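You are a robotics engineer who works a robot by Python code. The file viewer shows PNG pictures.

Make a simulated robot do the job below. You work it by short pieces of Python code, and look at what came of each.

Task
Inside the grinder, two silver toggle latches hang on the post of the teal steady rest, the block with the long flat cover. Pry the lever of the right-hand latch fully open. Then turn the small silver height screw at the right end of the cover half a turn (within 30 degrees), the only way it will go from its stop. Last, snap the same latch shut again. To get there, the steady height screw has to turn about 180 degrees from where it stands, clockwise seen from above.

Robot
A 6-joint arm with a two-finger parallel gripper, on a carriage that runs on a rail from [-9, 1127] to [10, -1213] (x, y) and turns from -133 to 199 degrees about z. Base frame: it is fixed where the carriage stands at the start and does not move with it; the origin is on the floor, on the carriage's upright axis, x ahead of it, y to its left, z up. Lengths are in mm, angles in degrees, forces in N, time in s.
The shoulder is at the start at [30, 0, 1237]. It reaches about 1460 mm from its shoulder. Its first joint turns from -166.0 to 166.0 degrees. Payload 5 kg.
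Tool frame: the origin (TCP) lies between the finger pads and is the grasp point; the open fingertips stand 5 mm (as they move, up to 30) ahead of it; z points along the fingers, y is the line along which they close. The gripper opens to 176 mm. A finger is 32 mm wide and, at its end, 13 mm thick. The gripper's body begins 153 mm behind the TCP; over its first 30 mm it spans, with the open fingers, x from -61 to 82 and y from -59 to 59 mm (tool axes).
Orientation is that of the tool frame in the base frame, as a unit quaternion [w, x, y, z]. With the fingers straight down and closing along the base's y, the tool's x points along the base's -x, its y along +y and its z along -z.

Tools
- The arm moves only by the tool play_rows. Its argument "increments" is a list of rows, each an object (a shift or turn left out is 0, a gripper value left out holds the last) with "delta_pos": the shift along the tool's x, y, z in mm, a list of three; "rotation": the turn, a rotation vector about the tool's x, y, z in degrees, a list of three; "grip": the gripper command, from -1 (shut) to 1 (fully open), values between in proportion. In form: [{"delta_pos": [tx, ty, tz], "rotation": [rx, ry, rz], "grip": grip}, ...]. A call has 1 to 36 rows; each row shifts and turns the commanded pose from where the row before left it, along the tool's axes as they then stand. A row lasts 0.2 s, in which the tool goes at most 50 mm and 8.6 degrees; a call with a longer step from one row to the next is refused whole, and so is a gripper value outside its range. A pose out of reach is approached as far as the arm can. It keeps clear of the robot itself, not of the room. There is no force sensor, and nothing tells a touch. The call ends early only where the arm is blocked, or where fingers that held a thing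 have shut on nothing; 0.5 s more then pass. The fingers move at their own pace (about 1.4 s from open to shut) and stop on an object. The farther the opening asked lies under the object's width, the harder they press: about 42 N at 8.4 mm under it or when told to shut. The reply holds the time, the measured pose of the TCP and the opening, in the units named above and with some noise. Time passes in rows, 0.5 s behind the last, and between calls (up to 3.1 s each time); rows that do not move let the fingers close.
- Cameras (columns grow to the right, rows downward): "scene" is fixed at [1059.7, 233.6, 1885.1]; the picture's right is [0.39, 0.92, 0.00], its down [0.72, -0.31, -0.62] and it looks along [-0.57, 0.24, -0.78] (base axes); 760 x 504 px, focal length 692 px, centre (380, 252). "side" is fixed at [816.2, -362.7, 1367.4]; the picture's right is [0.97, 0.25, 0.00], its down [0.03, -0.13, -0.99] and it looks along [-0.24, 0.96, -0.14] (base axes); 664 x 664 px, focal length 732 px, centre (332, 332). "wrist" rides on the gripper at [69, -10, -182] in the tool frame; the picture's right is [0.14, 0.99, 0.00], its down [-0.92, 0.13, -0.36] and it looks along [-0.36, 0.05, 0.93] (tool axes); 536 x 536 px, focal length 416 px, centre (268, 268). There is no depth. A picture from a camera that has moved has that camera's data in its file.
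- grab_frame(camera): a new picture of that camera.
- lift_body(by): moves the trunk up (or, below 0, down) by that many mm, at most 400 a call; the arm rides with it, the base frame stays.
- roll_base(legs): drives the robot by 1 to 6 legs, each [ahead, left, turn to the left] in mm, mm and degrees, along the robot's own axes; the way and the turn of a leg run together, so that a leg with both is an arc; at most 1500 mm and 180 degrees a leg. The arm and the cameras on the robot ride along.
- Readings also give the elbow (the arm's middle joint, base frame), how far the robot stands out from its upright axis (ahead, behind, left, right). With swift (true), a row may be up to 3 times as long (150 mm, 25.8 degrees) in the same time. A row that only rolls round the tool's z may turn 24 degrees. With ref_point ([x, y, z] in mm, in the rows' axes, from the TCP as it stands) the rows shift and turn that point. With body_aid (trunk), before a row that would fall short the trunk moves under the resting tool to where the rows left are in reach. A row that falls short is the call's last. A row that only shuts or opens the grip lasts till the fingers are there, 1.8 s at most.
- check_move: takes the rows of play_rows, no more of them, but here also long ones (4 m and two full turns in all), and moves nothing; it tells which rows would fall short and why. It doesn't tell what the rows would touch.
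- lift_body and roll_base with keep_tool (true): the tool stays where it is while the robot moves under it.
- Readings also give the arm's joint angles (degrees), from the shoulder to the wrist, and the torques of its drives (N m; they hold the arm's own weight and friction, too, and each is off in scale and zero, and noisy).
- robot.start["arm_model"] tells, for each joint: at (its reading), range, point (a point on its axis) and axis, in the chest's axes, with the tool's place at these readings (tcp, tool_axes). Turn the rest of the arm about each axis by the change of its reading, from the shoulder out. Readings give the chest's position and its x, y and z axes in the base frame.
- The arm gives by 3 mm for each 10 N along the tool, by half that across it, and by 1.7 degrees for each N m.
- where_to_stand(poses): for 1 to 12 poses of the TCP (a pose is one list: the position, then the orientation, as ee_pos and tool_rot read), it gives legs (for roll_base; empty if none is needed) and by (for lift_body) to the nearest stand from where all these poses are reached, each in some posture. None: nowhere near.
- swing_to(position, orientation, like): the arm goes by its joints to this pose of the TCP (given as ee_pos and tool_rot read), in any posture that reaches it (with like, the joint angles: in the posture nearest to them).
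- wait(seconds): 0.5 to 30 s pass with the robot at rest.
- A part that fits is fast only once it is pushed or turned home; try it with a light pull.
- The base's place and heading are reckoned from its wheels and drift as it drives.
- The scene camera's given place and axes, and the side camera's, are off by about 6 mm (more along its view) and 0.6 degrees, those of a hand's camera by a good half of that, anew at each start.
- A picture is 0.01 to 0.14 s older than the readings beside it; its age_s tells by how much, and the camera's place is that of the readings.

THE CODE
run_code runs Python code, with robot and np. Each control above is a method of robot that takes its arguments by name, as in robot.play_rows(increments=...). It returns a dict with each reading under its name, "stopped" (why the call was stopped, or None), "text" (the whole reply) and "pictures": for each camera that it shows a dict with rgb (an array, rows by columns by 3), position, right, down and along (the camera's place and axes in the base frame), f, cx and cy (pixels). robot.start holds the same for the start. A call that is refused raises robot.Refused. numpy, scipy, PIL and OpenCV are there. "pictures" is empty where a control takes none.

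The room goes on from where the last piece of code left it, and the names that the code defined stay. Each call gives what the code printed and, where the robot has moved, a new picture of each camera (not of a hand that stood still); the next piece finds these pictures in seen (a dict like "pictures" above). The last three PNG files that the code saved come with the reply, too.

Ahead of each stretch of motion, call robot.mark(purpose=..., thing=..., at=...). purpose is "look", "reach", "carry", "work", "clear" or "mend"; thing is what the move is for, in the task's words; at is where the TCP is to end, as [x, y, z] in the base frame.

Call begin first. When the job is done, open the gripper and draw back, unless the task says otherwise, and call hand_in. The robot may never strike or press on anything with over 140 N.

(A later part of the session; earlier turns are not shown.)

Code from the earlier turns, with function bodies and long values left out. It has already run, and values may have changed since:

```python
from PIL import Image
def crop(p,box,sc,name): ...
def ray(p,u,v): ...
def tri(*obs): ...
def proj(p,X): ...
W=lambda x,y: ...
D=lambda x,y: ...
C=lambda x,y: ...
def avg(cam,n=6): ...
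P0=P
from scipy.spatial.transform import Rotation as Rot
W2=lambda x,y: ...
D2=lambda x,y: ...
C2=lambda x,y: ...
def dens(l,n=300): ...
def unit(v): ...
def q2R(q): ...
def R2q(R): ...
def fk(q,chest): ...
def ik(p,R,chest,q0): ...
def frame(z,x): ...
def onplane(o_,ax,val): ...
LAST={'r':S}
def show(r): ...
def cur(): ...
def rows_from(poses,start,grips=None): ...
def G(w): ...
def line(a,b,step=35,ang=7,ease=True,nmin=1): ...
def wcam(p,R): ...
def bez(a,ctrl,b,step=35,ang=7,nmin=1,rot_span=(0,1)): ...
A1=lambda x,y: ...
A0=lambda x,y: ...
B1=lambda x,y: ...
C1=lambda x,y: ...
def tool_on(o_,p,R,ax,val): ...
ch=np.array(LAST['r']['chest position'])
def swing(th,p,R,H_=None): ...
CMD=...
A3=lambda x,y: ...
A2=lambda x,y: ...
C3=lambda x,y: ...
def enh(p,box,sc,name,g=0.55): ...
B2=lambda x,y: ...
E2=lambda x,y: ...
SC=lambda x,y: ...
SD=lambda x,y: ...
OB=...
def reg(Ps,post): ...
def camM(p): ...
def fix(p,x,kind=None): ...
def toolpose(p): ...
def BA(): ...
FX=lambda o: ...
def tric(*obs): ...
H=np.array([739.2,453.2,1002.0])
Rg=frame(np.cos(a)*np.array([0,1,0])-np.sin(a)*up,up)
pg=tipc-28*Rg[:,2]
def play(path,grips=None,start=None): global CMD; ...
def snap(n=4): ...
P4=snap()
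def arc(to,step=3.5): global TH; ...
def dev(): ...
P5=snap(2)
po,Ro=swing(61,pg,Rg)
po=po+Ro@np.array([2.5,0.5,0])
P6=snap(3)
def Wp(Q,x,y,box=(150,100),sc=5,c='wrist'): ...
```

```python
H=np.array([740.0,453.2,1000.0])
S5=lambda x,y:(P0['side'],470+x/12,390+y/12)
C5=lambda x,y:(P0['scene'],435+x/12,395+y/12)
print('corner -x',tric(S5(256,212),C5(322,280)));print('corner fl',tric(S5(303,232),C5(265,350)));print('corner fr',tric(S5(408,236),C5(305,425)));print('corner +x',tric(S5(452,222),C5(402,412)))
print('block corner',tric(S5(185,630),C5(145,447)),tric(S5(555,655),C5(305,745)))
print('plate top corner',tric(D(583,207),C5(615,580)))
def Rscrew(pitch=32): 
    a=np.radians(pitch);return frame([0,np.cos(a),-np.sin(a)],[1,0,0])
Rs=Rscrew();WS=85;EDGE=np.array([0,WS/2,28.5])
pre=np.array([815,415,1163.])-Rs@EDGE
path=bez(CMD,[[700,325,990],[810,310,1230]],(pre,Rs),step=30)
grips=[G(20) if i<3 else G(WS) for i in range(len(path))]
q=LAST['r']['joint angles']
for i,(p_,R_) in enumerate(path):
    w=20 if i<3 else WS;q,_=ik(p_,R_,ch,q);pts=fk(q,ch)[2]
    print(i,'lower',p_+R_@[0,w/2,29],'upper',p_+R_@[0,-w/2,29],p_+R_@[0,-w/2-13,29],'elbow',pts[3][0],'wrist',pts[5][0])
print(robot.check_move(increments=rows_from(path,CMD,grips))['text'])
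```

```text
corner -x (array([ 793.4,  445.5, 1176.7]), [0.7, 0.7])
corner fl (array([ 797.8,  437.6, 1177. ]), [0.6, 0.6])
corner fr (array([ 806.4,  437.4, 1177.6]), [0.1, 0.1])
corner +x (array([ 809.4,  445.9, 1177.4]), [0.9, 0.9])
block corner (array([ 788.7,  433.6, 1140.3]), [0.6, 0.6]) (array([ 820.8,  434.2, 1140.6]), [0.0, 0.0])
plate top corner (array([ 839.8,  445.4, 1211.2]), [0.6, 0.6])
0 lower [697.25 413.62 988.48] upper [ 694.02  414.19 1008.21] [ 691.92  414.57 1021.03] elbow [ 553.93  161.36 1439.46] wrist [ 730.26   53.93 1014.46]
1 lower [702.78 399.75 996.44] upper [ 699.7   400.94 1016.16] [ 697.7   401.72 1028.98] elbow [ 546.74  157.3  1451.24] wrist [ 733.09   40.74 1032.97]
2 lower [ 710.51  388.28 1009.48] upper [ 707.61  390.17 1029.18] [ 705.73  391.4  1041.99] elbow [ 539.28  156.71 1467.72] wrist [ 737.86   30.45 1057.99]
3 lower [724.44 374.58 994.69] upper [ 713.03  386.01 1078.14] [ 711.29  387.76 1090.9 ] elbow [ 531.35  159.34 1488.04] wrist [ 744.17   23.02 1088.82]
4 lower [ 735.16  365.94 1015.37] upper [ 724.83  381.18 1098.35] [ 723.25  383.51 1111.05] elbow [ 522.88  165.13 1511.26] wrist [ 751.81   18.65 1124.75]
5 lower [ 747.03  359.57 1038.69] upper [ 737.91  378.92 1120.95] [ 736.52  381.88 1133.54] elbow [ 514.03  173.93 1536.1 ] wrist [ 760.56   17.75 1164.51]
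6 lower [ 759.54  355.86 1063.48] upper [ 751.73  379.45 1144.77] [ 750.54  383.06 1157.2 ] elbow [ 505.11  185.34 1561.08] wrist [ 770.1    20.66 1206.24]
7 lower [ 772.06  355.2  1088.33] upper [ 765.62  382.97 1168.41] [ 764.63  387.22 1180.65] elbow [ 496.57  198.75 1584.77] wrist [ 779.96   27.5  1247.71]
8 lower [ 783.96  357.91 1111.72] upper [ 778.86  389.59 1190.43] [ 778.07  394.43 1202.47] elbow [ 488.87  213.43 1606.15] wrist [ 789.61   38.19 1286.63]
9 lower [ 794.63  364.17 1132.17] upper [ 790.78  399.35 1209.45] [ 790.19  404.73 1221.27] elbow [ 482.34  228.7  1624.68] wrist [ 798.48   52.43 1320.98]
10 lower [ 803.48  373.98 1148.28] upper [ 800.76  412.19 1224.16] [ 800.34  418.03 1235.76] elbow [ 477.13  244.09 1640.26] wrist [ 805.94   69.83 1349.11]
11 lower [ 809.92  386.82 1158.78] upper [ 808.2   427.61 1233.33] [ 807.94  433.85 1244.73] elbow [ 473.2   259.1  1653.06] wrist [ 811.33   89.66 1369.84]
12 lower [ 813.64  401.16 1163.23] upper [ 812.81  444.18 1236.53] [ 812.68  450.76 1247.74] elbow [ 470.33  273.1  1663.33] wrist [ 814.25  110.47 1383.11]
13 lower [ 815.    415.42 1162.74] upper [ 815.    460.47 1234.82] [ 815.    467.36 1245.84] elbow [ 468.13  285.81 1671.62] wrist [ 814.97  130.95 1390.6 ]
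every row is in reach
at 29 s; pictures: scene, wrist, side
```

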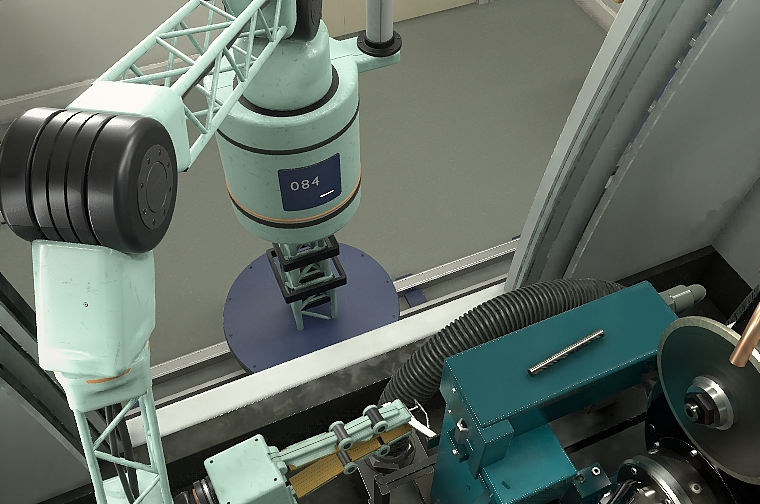

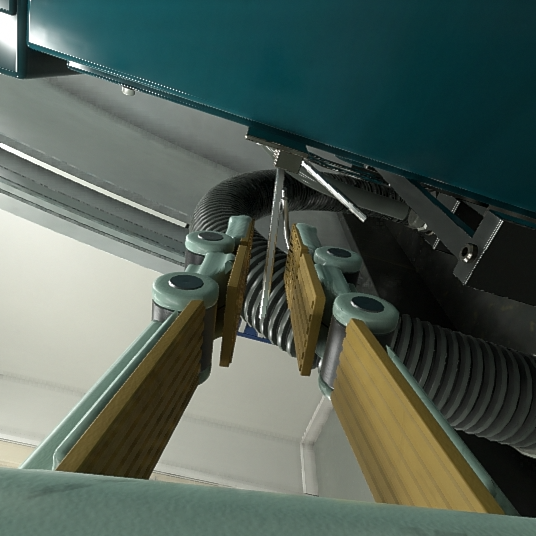

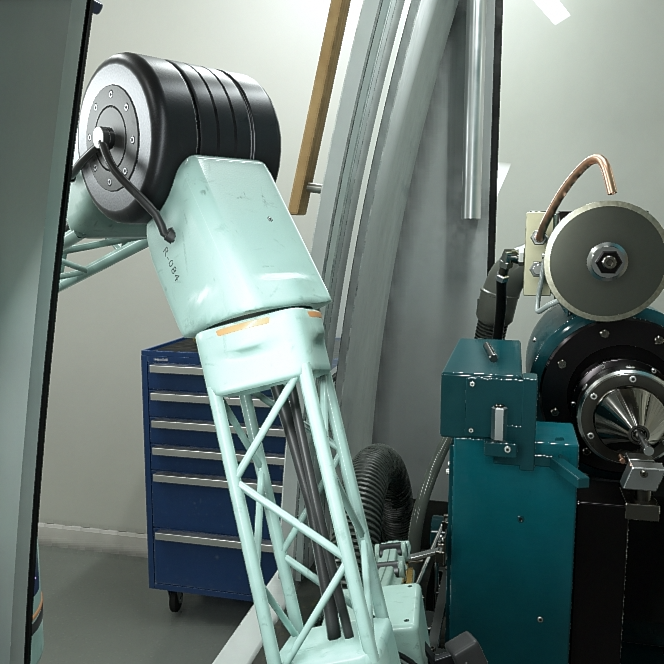

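```python
pre=np.array([816.5,422,1162.])-Rs@EDGE
path=bez(CMD,[[700,342,990],[812,345,1228]],(pre,Rs),step=28)
grips=[G(20) if i<3 else G(WS) for i in range(len(path))]
robot.mark(purpose='reach',thing='steady height screw',at=list(pre+[0,15,0]))
play(path,grips)
P7=snap(4);enh(P7['wrist'],(250,130,450,330),6,'a.png',.75);enh(P7['scene'],(400,360,520,490),8,'b.png',.75)
```

```text
{'stopped': None, 'time_s': 31.9, 'ee_pos': [817.0, 422.0, 1213.1], 'tool_rot': [-0.485, 0.875, 0.001, -0.001], 'grip_width': 85.0, 'joint angles': [23.7, 44.1, 0.0, 87.9, 51.2, 84.2, 133.1], 'joint torques': [0.94, -65.09, -1.52, -15.22, 1.87, 2.07, -0.35], 'elbow': [470.0, 292.0, 1671.5]}
  dev [ 0.5   1.65 -0.04] tool [ 0.5  -0.84  1.42] rot [-0.    0.04  0.16]
at 32 s; pictures: scene, wrist, side, a.png, b.png
```

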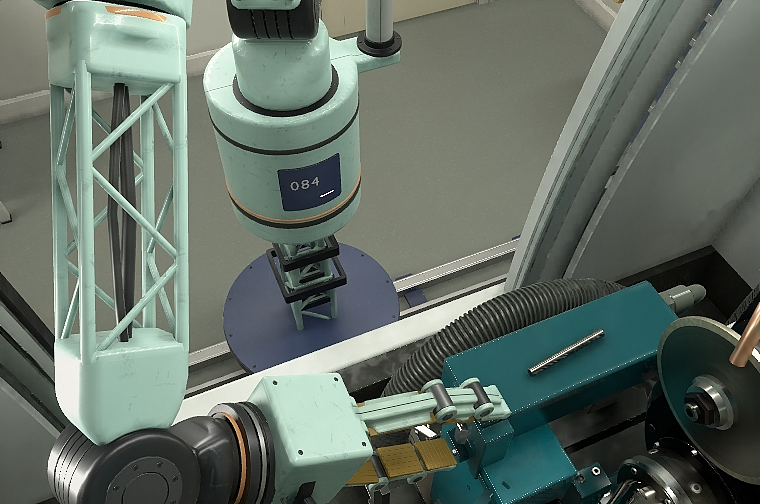

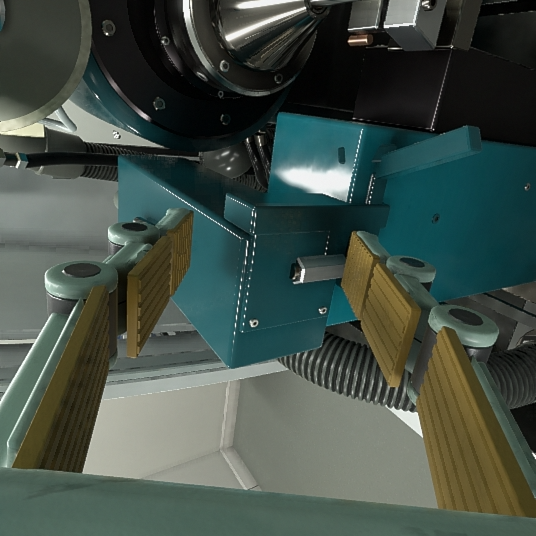

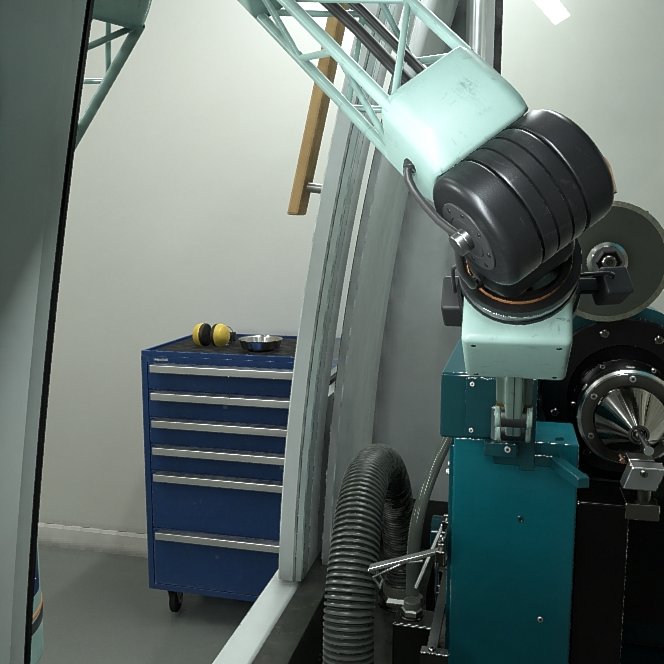

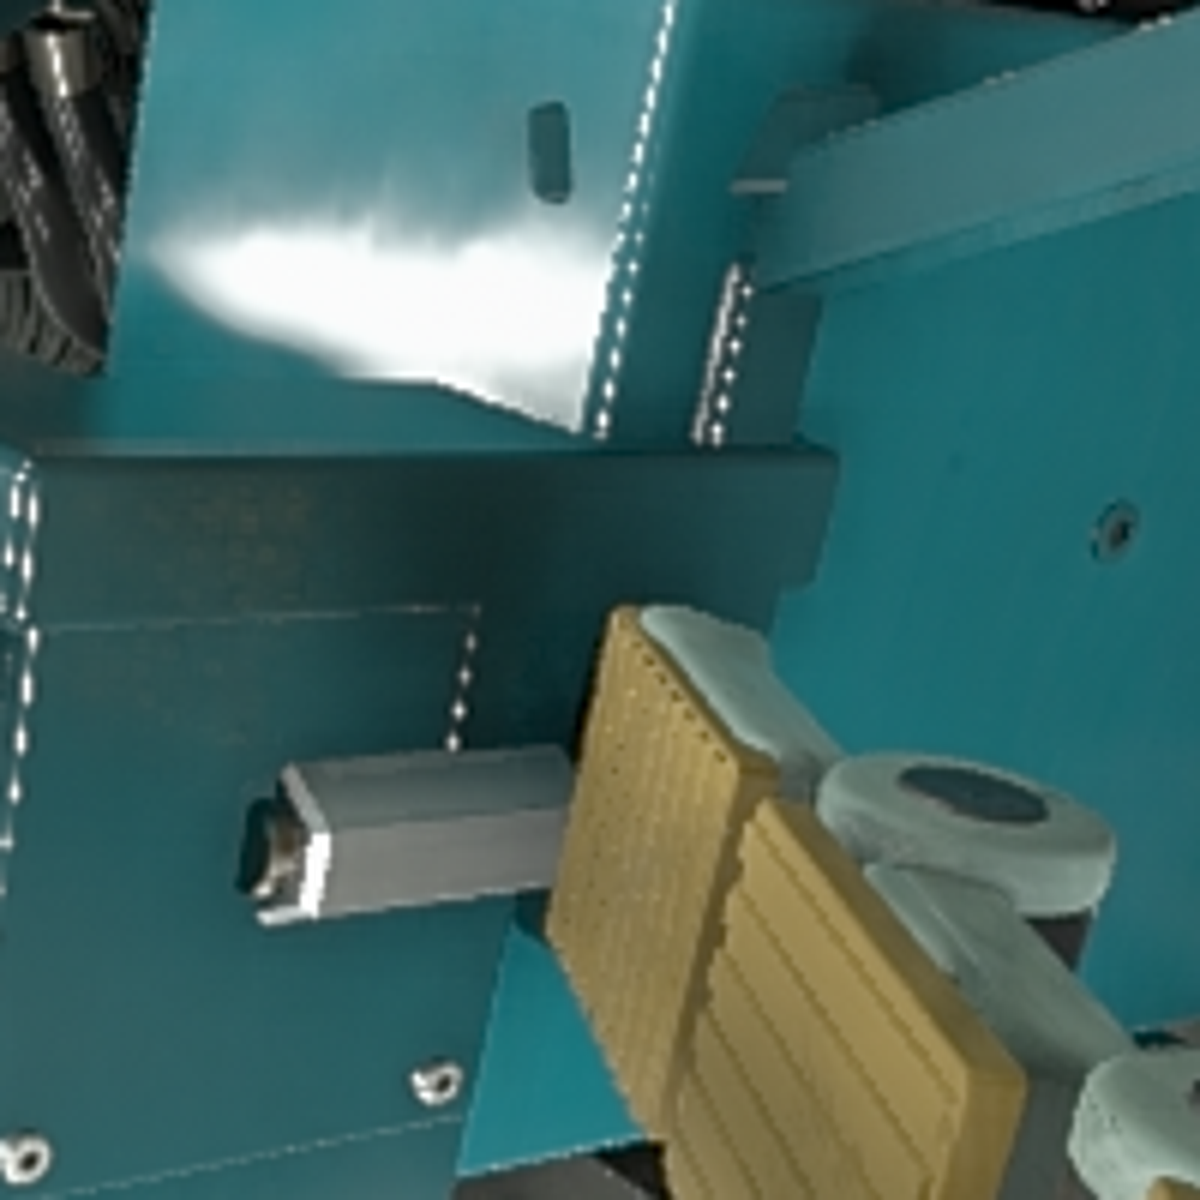

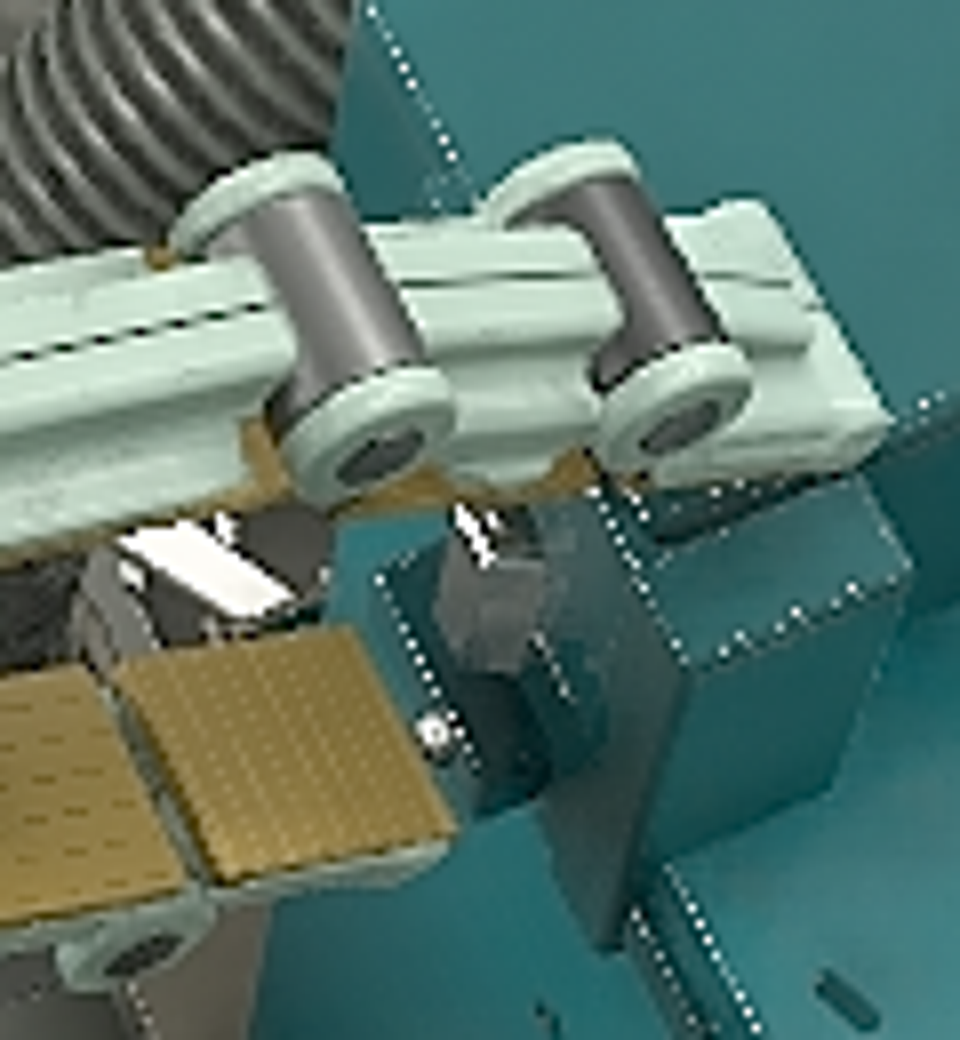

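```python
A7=lambda x,y:(P7['wrist'],250+x/6,130+y/6)
C7=lambda x,y:(P7['scene'],400+x/8,360+y/8)
OB.update({'hex-x':[S5(252,222),C5(322,280),A7(268,925)],'hexfl':[S5(303,240),C5(263,352),A7(318,917)],'hexfr':[S5(408,244),C5(305,428),A7(332,830)],'hex+x':[S5(452,228),C5(403,415),A7(295,763)],
 'ps1':[D(357,223),C(570,298),A7(27,1157)],'ps2':[D(353,385),C(548,407),A7(438,1082)],'slot':[D(663,415),C(830,775),A7(551,152)]})
OB['posthole'].append(A7(1115,531))
CAL,PT,TL=BA()
p7,R7=cur()
for a_,c_ in[((612,607),(458,829)),((546,932),(352,626))]:
    X,e=tric(A7(*a_),C7(*c_));print('pad corner',X,e,R7.T@(X-p7),tool_on(FX(A7(*a_)),p7,R7,1,42.5),tool_on(FX(C7(*c_)),p7,R7,1,42.5))
```

```text
Lscrew [ 743.09  526.26 1023.38] [0.2 0.1 0.2]
Rscrew [ 743.54  451.81 1016.42] [0.3 0.3 0.1 0.2]
Rplate- [ 746.39  439.64 1023.31] [0.3 0.1 0.1 0.1]
Rplate+ [ 744.88  463.35 1025.18] [0.1 0.4 0. ]
Lplate- [ 746.2   514.97 1029.59] [0.2 0.3 0.1]
Lplate+ [ 745.13  538.7  1030.78] [0.4 0.1 0.4]
Rtip- [708.34 408.74 929.32] [0.5 0.3 0.3 0.1 0.7 0.2]
Ltip- [705.93 496.16 930.49] [0.4 0.1 0.3 0.3 0.4]
Rpin [ 739.21  452.68 1002.07] [0.6 0.4 0.5 2.6]
barscrew [740.77 375.58 924.68] [0.5 0.3 0.6 0.4 0.4]
bail [734.01 433.89 981.55] [0.2 0.1 0.3]
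cover [ 739.97  448.41 1210.09] [1.2 1.4 0.9]
rod [ 791.27  523.57 1218.27] [0.5 0.4 0.4]
rodfar [ 778.62  622.76 1219.06] [0.7 0.5 1.1]
coverfar [ 736.55  715.08 1211.46] [0.4 1.  0.6]
small [ 811.55  431.48 1133.98] [0.5 0.6 0.4]
hub [ 921.86  579.23 1331.4 ] [0.2 0.2 0.1]
platec [584.32 375.54 750.14] [0.4 0.3 0.3]
posthole [ 828.78  450.34 1049.31] [0.6 0.9 0.2 0.3 1. ]
postscrew [854.33 451.09 933.21] [0.1 0.2]
blk1 [730.49 370.57 922.51] [0.1 0.2]
blk2 [730.2  380.95 922.8 ] [0. 0.]
blk4 [758.22 370.42 924.77] [0.1 0.1]
bar1 [735.79 380.66 923.2 ] [0. 0.]
bar2 [746.71 381.26 923.42] [0.  0.1]
hex-x [ 793.4   445.32 1174.75] [0.3 0.8 0.2]
hexfl [ 798.05  437.06 1175.55] [0.3 0.7 0.3]
hexfr [ 807.01  437.07 1175.81] [0.3 0.3 0.2]
hex+x [ 810.65  445.01 1175.31] [0.2 1.7 0.3]
ps1 [ 772.03  444.34 1200.67] [0.8 0.6 0.5]
ps2 [ 772.13  443.8  1149.14] [0.3 0.2 0.3]
slot [ 867.42  463.98 1140.3 ] [0.7 0.4 0.4]
ft [-0.19 -0.2 ] ft [ 0.09 -0.12] ft [-0.61  0.15] ft [-0.83 -1.51] ft [-1.3  -1.47] ft [ 0.18 -1.59] ft [ 0.18 -0.98] ft [ 0.02 -0.9 ] ft [-0.25  0.19] ft [ 0.04 -0.15] ft [ 0.73 -1.49] ft [-1.73 -0.11] ft [-0.58 -0.52] ft [ 0.69 -0.43] ft [-0.99 -1.01] ft [0.87 0.41] ft [0.17 0.32] ft [ 0.68 -0.48] 
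cal [-1.49 -2.02 -5.32 -0.11  0.07  0.48  5.01 -0.02  3.7   0.1  -0.26 -0.09
 -3.43  6.08 11.05 -0.23  0.29 -0.49  0.24 -0.06 -0.07 27.61  4.25  0.99]
pad corner [ 833.7  420.9 1162.4] [0.1, 0.1] [16.74 43.59 25.89] [18.03 42.5  21.6 ] [17.11 42.5  24.75]
pad corner [ 802.5  420.4 1162.3] [0.3, 0.3] [-14.46  43.92  25.6 ] [-12.43  42.5   20.05] [-13.42  42.5   24.19]
at 32 s; pictures: none, as the robot has not moved
```

```python
SCR=np.array([802.3,445.0,1175.4])
pc=CMD[0]+np.array([-1.5,16.5+5.5,-0.8])
robot.mark(purpose='work',thing='steady height screw',at=list(pc+[-28,0,0]))
play([(CMD[0]+np.array(d),Rs) for d in([-1,7,0],[-1.5,13,0],[-1.5,17.5,0],[-1.5,22,-.8])]+[(pc+[-d,0,0],Rs) for d in(2,4,6)])
def hexview(Q,name,ang=None):
    from PIL import ImageDraw
    w=fix(Q['wrist'],CAL);c=proj(w,SCR);x0,y0=int(c[0]-25),int(c[1]-45);sc=12
    im=Image.fromarray((255*(np.asarray(Q['wrist']['rgb'],float)/255)**.75).astype(np.uint8)).crop((x0,y0,x0+90,y0+90)).resize((90*sc,90*sc),Image.BICUBIC)
    if ang is not None:
        d=ImageDraw.Draw(im)
        for k in range(6):
            t=np.radians(60*k-ang)
            if np.sin(t)<0.05:
                u=(proj(w,SCR+9*np.array([np.cos(t),np.sin(t),0]))-[x0,y0])*sc;d.ellipse([u[0]-4,u[1]-4,u[0]+4,u[1]+4],fill='red')
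    im.save(name);return x0,y0
P8=snap(3);print(hexview(P7,'a.png',0),hexview(P8,'b.png',30));enh(P8['scene'],(420,390,500,480),10,'c.png',.75)
```

```text
{'stopped': None, 'time_s': 33.7, 'ee_pos': [811.2, 438.3, 1213.0], 'tool_rot': [-0.475, 0.88, 0.005, 0.005], 'grip_width': 85.3, 'joint angles': [22.6, 42.7, 0.0, 90.3, 51.4, 81.8, 132.2], 'joint torques': [-9.57, -60.17, -1.99, -9.34, 2.05, 5.55, 0.06], 'elbow': [463.4, 302.8, 1682.6]}
  dev [ 2.2  -4.05  0.66] tool [ 2.2   1.59 -3.78] rot [-1.28 -0.78  0.22]
(271, 225) (290, 228)
at 34 s; pictures: scene, wrist, side, a.png, b.png, c.png
```

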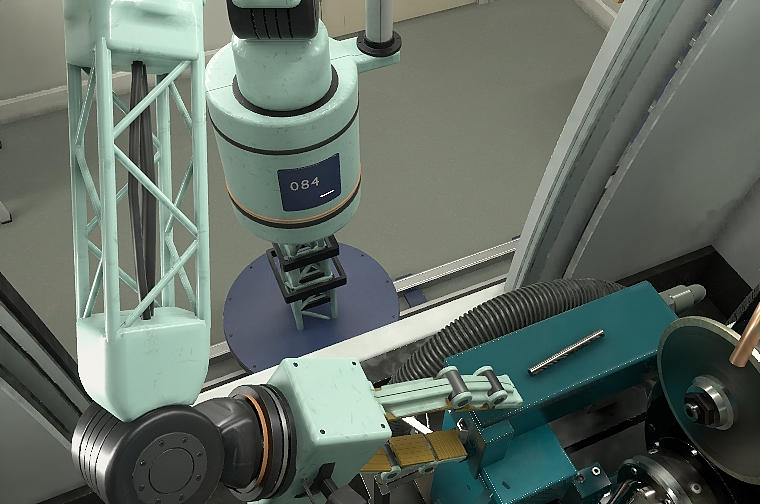

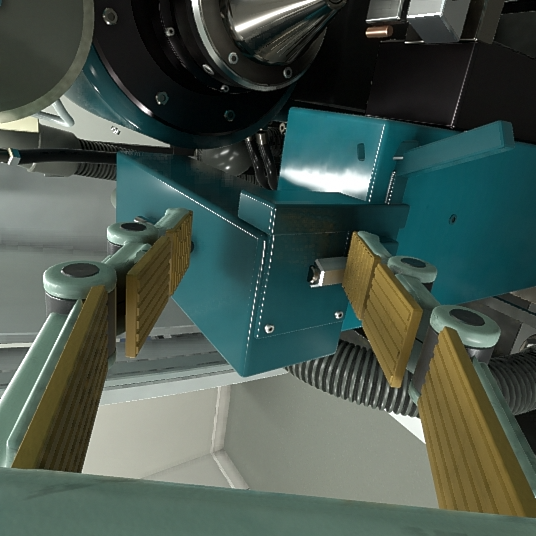

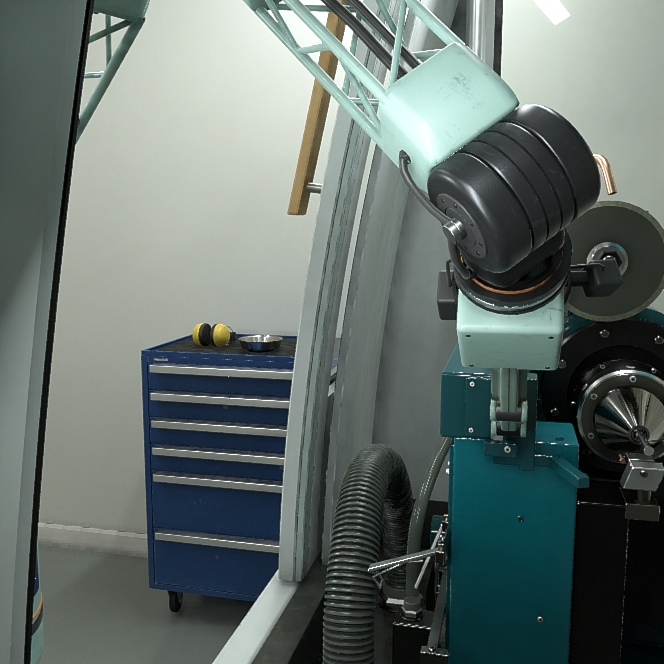

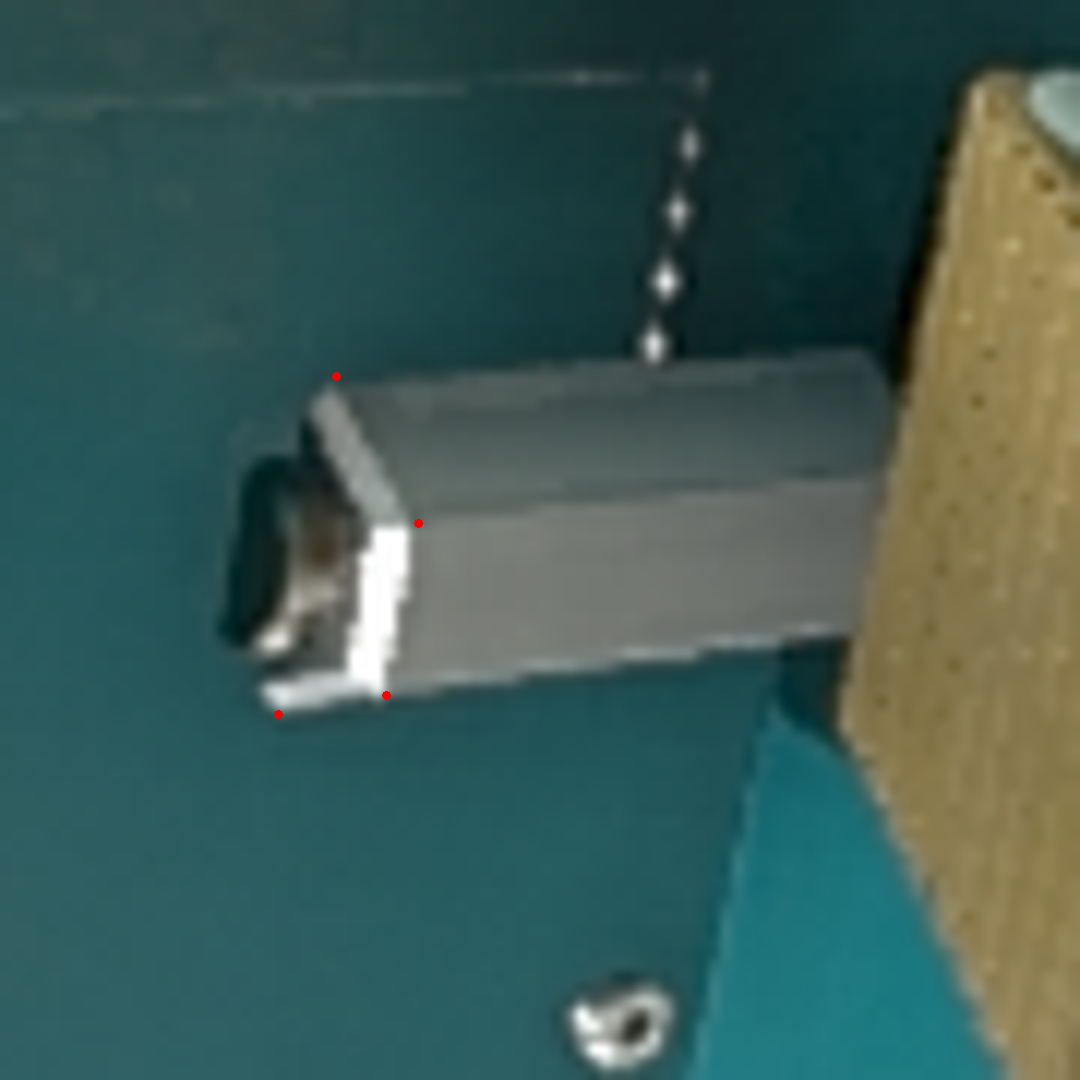

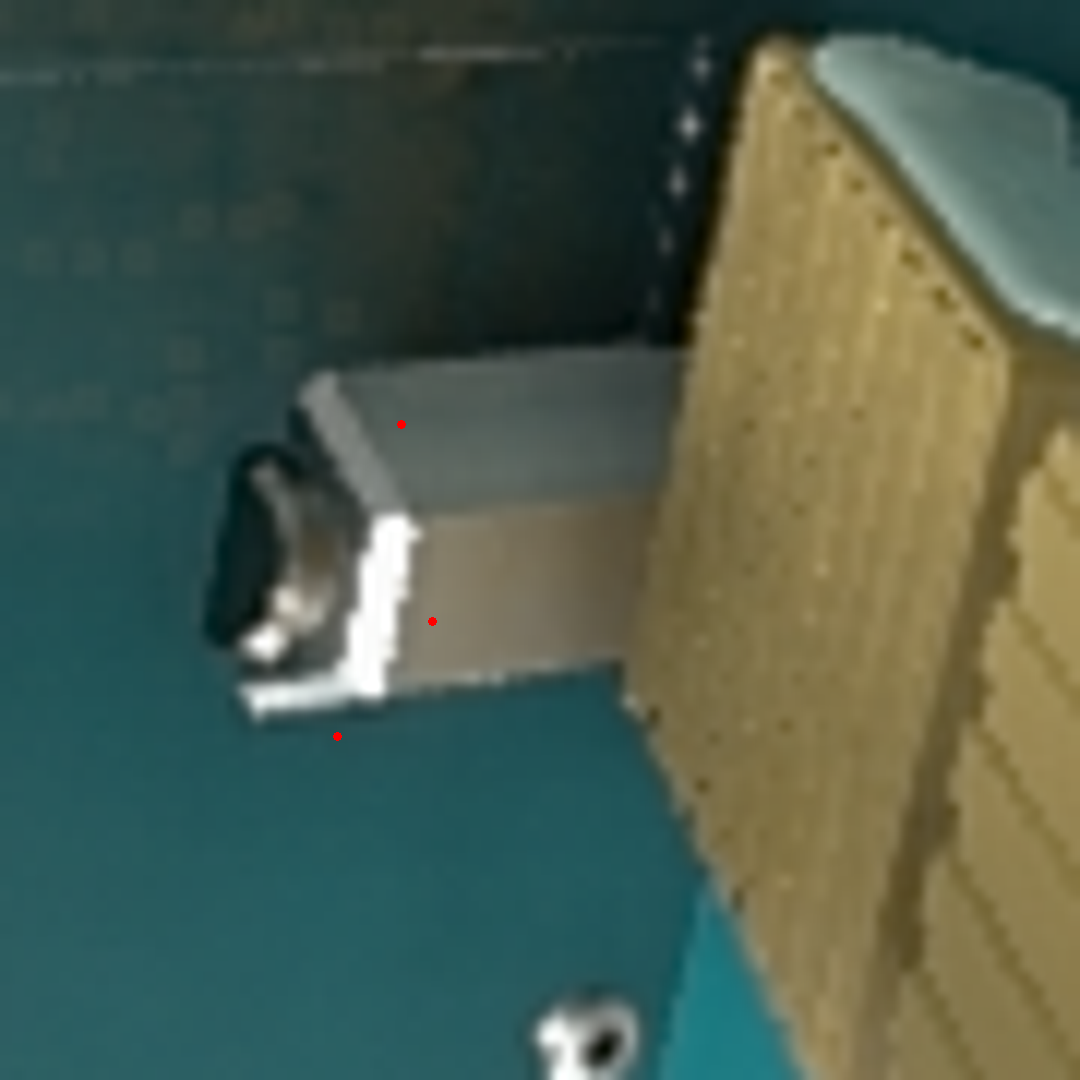

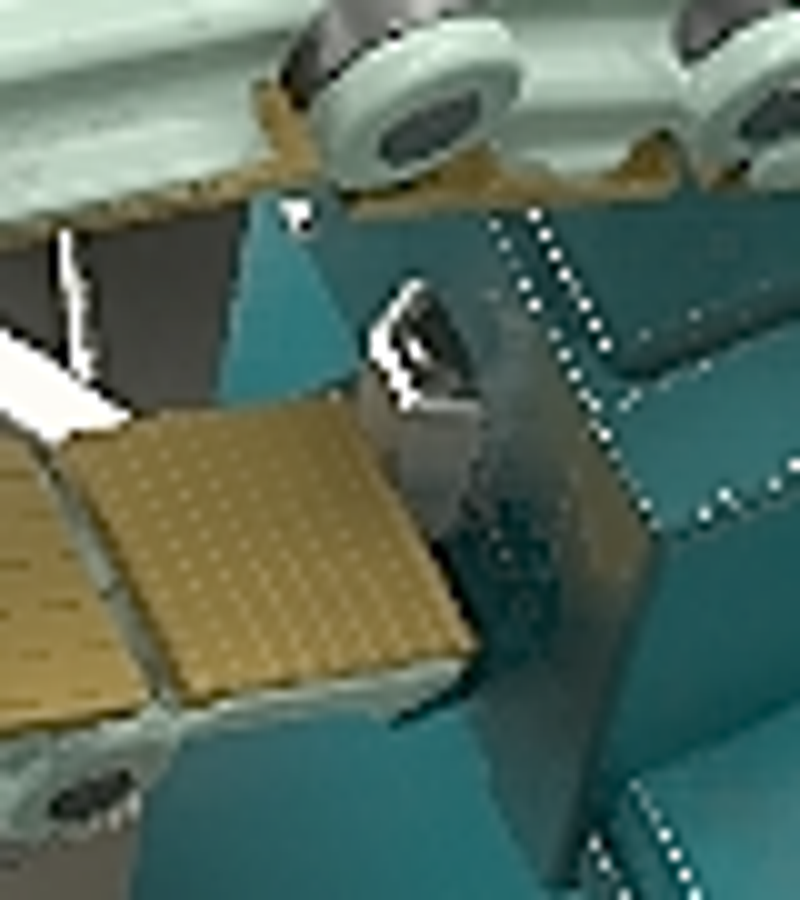

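```python
FREE=[([-41.1,20.6,0,73.4,0,86.1,41.1],[1.79,-46.13,-1.31,-20.56,-0.02,-0.15,-0.19]),
([-39.2,18.6,0,76.3,0,85.0,39.2],[2.44,-44.0,-0.49,-21.13,-0.23,0.01,-0.3]),
([-39.0,18.4,0,76.7,0,84.9,39.0],[1.73,-43.92,-1.66,-21.04,0.05,-0.17,-0.26]),
([-14.9,35.3,0,121.0,72.7,30.3,-6.8],[0.79,-51.16,-1.35,-11.53,0.65,1.05,-0.25]),
([24.5,37.3,0,115.3,44.2,46.3,-16.1],[2.24,-52.66,-1.52,-11.6,0.84,1.57,-0.24]),
([30.6,65.8,0,89.6,52.1,90.5,39.7],[1.55,-68.4,-1.7,-8.89,0.94,3.04,-0.3]),
([30.5,69.4,0,91.7,57.5,94.4,35.4],[0.65,-69.69,-1.63,-6.22,0.89,3.18,-0.24]),
([30.5,68.5,0,92.3,54.9,100.1,96.0],[1.92,-70.34,-2.11,-6.76,0.73,3.43,-0.3]),
([23.7,44.1,0,87.9,51.2,84.2,133.1],[0.94,-65.09,-1.52,-15.22,1.87,2.07,-0.35])]
IDX=[0,1,3,4,5,6]
def greg(q):
    tcp,R,pts=fk(q,ch);bodies=[(pts[3][0],1),(pts[5][0],3),(tcp,6)];A=np.zeros((6,9))
    for r_,j in enumerate(IDX):
        for k,(X,last) in enumerate(bodies):
            if j<=last: A[r_,k]=pts[j][1]@np.cross((X-pts[j][0])/1000,[0,0,1])
        A[r_,3+r_]=1
    return A
A=np.vstack([greg(q) for q,_ in FREE]);b=np.concatenate([np.array(t)[IDX] for _,t in FREE]);GP=np.linalg.lstsq(A,b,rcond=None)[0]
print((A@GP-b).reshape(-1,6))
def force(r=None,pt=EDGE):
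    r=r or LAST['r'];q=r['joint angles'];tcp,R,pts=fk(q,ch);X=tcp+R@pt
    dt=np.array(r['joint torques'])[IDX]-greg(q)@GP
    J=np.array([np.cross(pts[j][1],(X-pts[j][0])/1000) for j in IDX]);w=1/np.array([1,1.2,.7,.3,.3,.1])
    F=np.linalg.lstsq(J*w[:,None],dt*w,rcond=None)[0];return F,dt-J@F
print('force on screw',force())
p8,R8=cur()
A8=lambda x,y:(P8['wrist'],290+x/12,228+y/12)
C8=lambda x,y:(P8['scene'],420+x/10,390+y/10)
for a_,c_ in[((755,35),(479,650)),((620,690),(340,395))]:
    X,e=tric(A8(*a_),C8(*c_));print('pad corner',X,e,R8.T@(X-p8))
```

```text
[[-0.23 -0.14 -0.46 -0.09  0.04 -0.08]
 [-0.88 -0.07  0.09  0.12 -0.14  0.03]
 [-0.17  0.08  0.01 -0.16  0.05 -0.01]
 [ 0.77 -0.21  0.47 -0.06  0.11 -0.02]
 [-0.68 -0.45  0.64 -0.12 -0.21 -0.03]
 [ 0.01 -1.67  0.31  0.13  0.1   0.03]
 [ 0.91 -0.01 -0.62 -0.02  0.12 -0.03]
 [-0.36  1.07  0.04  0.11 -0.1   0.03]
 [ 0.62  1.39 -0.48  0.09  0.02  0.08]]
force on screw (array([-6.31, 14.09, -2.17]), array([-0.36, -0.2 , -0.22, -0.05, -0.06,  0.06]))
pad corner [ 830.   435.1 1164.2] [0.1, 0.1] [18.12 42.8  24.18]
pad corner [ 798.5  434.4 1164.2] [0.2, 0.2] [-13.38  42.76  23.47]
at 34 s; pictures: none, as the robot has not moved
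```

```python
def Rz(d): return Rot.from_rotvec([0,0,np.radians(d)]).as_matrix()
def about(pose,d): return SCR+Rz(d)@(pose[0]-SCR),Rz(d)@pose[1]
base=(CMD[0]+[1.0,1.0,0],CMD[1])
path=[about(base,-d) for d in(4,9,14,20,25)]
print(robot.check_move(increments=rows_from(path,CMD))['text'])
q,_=ik(*path[-1],ch,LAST['r']['joint angles']);pts=fk(q,ch)[2];print(q,pts[3][0],pts[5][0])
robot.mark(purpose='work',thing='steady height screw',at=list(path[-1][0]))
play(path);print(force())
P9=snap(3);print(hexview(P9,'a.png',25));enh(P9['scene'],(420,390,500,480),10,'b.png',.75)
```

```text
every row is in reach
[ 24.27  35.35   0.   108.24  70.17  64.35 131.18] [ 401.64  313.91 1740.6 ] [ 689.21  184.32 1388.8 ]
{'stopped': None, 'time_s': 35.0, 'ee_pos': [807.2, 435.6, 1212.3], 'tool_rot': [-0.462, 0.86, -0.186, 0.112], 'grip_width': 85.3, 'joint angles': [24.5, 34.7, 0.0, 108.4, 69.5, 63.2, 130.8], 'joint torques': [-9.51, -52.95, -1.29, -11.54, 2.34, 4.55, -0.32], 'elbow': [396.4, 314.1, 1745.7]}
  dev [-1.38 -4.65 -0.04] tool [ 0.71  2.58 -4.05] rot [-1.63 -0.55 -0.06]
(array([ 3.28, 13.43, -2.72]), array([-0.4 , -1.11,  0.35, -0.14, -0.04, -0.17]))
(291, 226)
at 35 s; pictures: scene, wrist, side, a.png, b.png
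```

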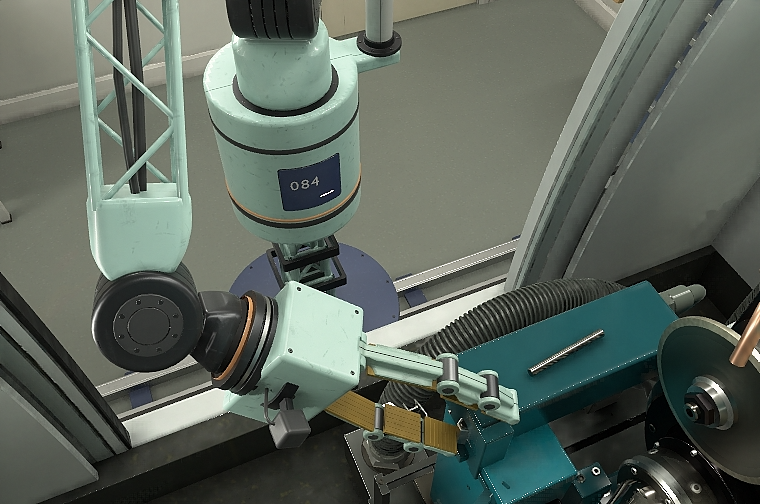

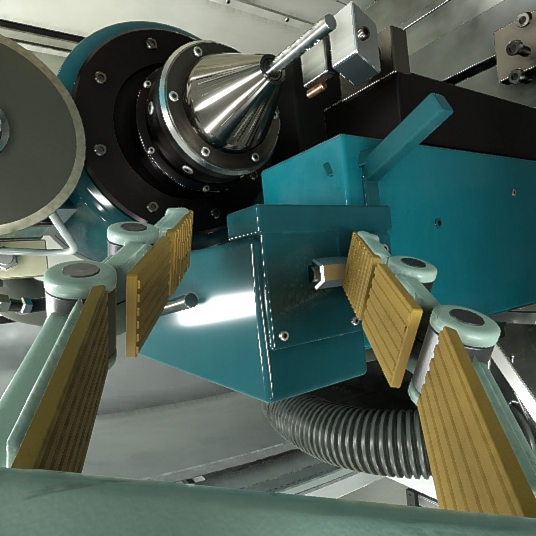

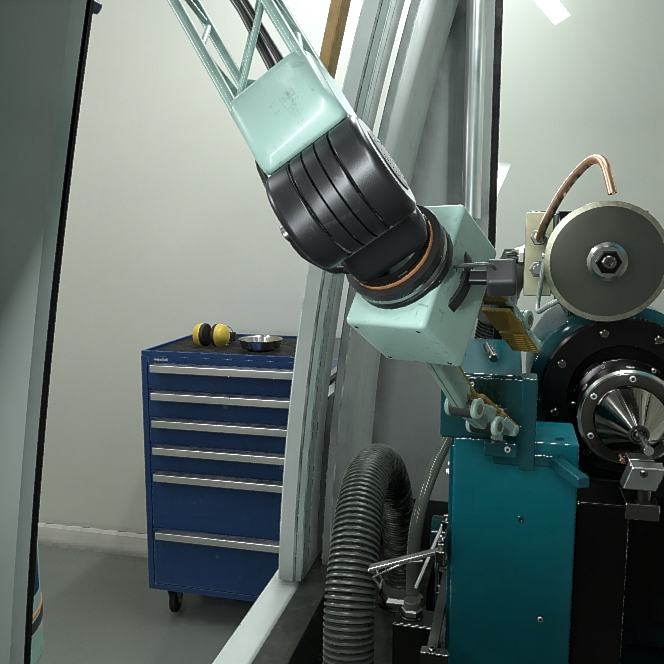

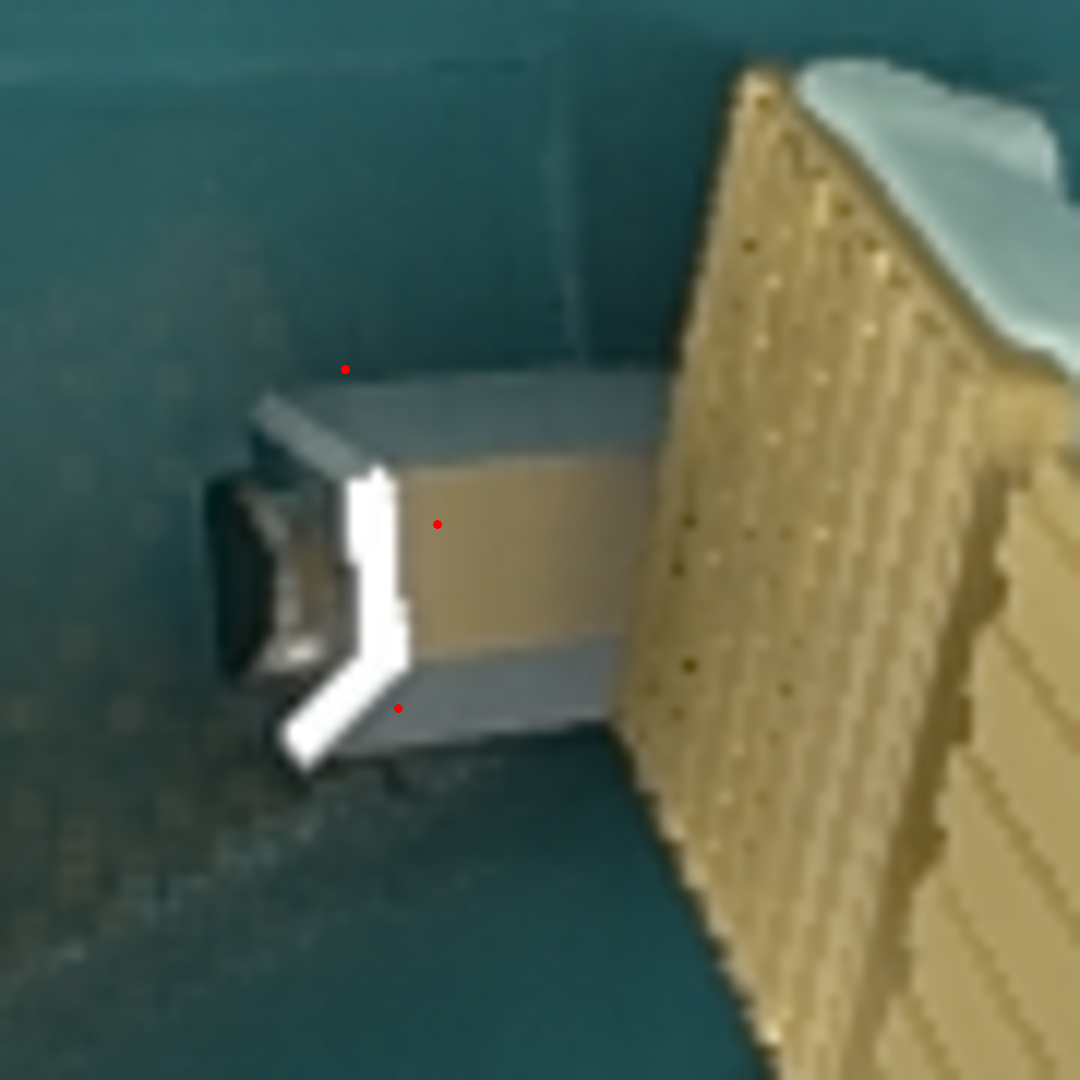

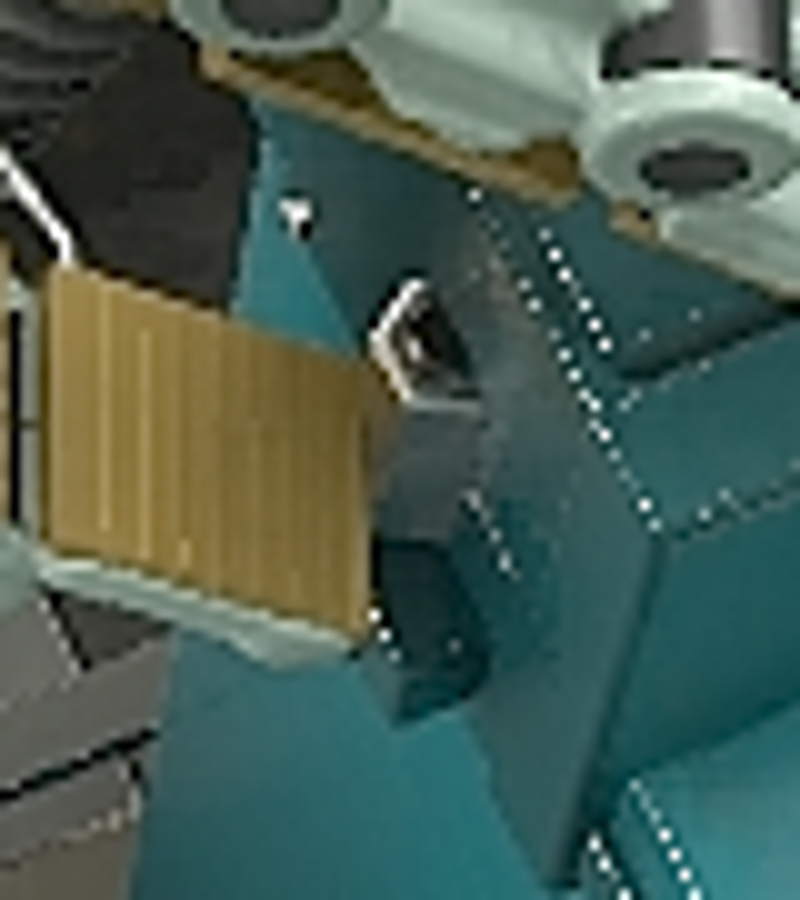

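```python
p9,R9=cur()
A9=lambda x,y:(P9['wrist'],291+x/12,226+y/12)
C9=lambda x,y:(P9['scene'],420+x/10,390+y/10)
for a_,c_ in[((742,62),(368,630)),((610,715),(364,358))]:
    X,e=tric(A9(*a_),C9(*c_));print('pad corner',X,e,R9.T@(X-p9))
for nm,(p_,R_) in[('7',(p7,R7)),('8',(p8,R8)),('9',(p9,R9))]:
    a_=p_+R_@[-15,43,25.5];b_=p_+R_@[17,43,25.5];t=unit((b_-a_)*[1,1,0]);n=np.array([-t[1],t[0],0])
    print(nm,a_,b_,'dist axis',(SCR-a_)@n,'u',(SCR-a_)@t, 'low corner',p_+R_@[-15,56,25.5])
enh(P9['side'],(440,370,560,480),9,'a.png',.7);enh(P8['side'],(440,370,560,480),9,'b.png',.7);enh(P9['side'],(350,500,470,620),9,'c.png',.7)
```

```text
pad corner [ 822.7  425.9 1163.4] [0.7, 0.7] [17.13 42.42 25.15]
pad corner [ 794.   439.9 1161.6] [0.9, 0.9] [-14.83  43.08  26.22]
7 [ 801.96  420.8  1163.13] [ 833.96  420.88 1163.11] dist axis 24.202898486744598 u 0.4015069039873499 low corner [ 801.97  413.91 1152.11]
8 [ 796.89  435.96 1162.86] [ 828.88  436.09 1163.29] dist axis 9.016628966550355 u 5.449189205620504 low corner [ 797.06  428.83 1151.99]
9 [ 793.6   439.47 1162.06] [ 822.59  425.93 1162.72] dist axis 8.688266727419306 u 5.540127584752388 low corner [ 790.79  432.92 1151.19]
at 35 s; pictures: a.png, b.png, c.png
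```

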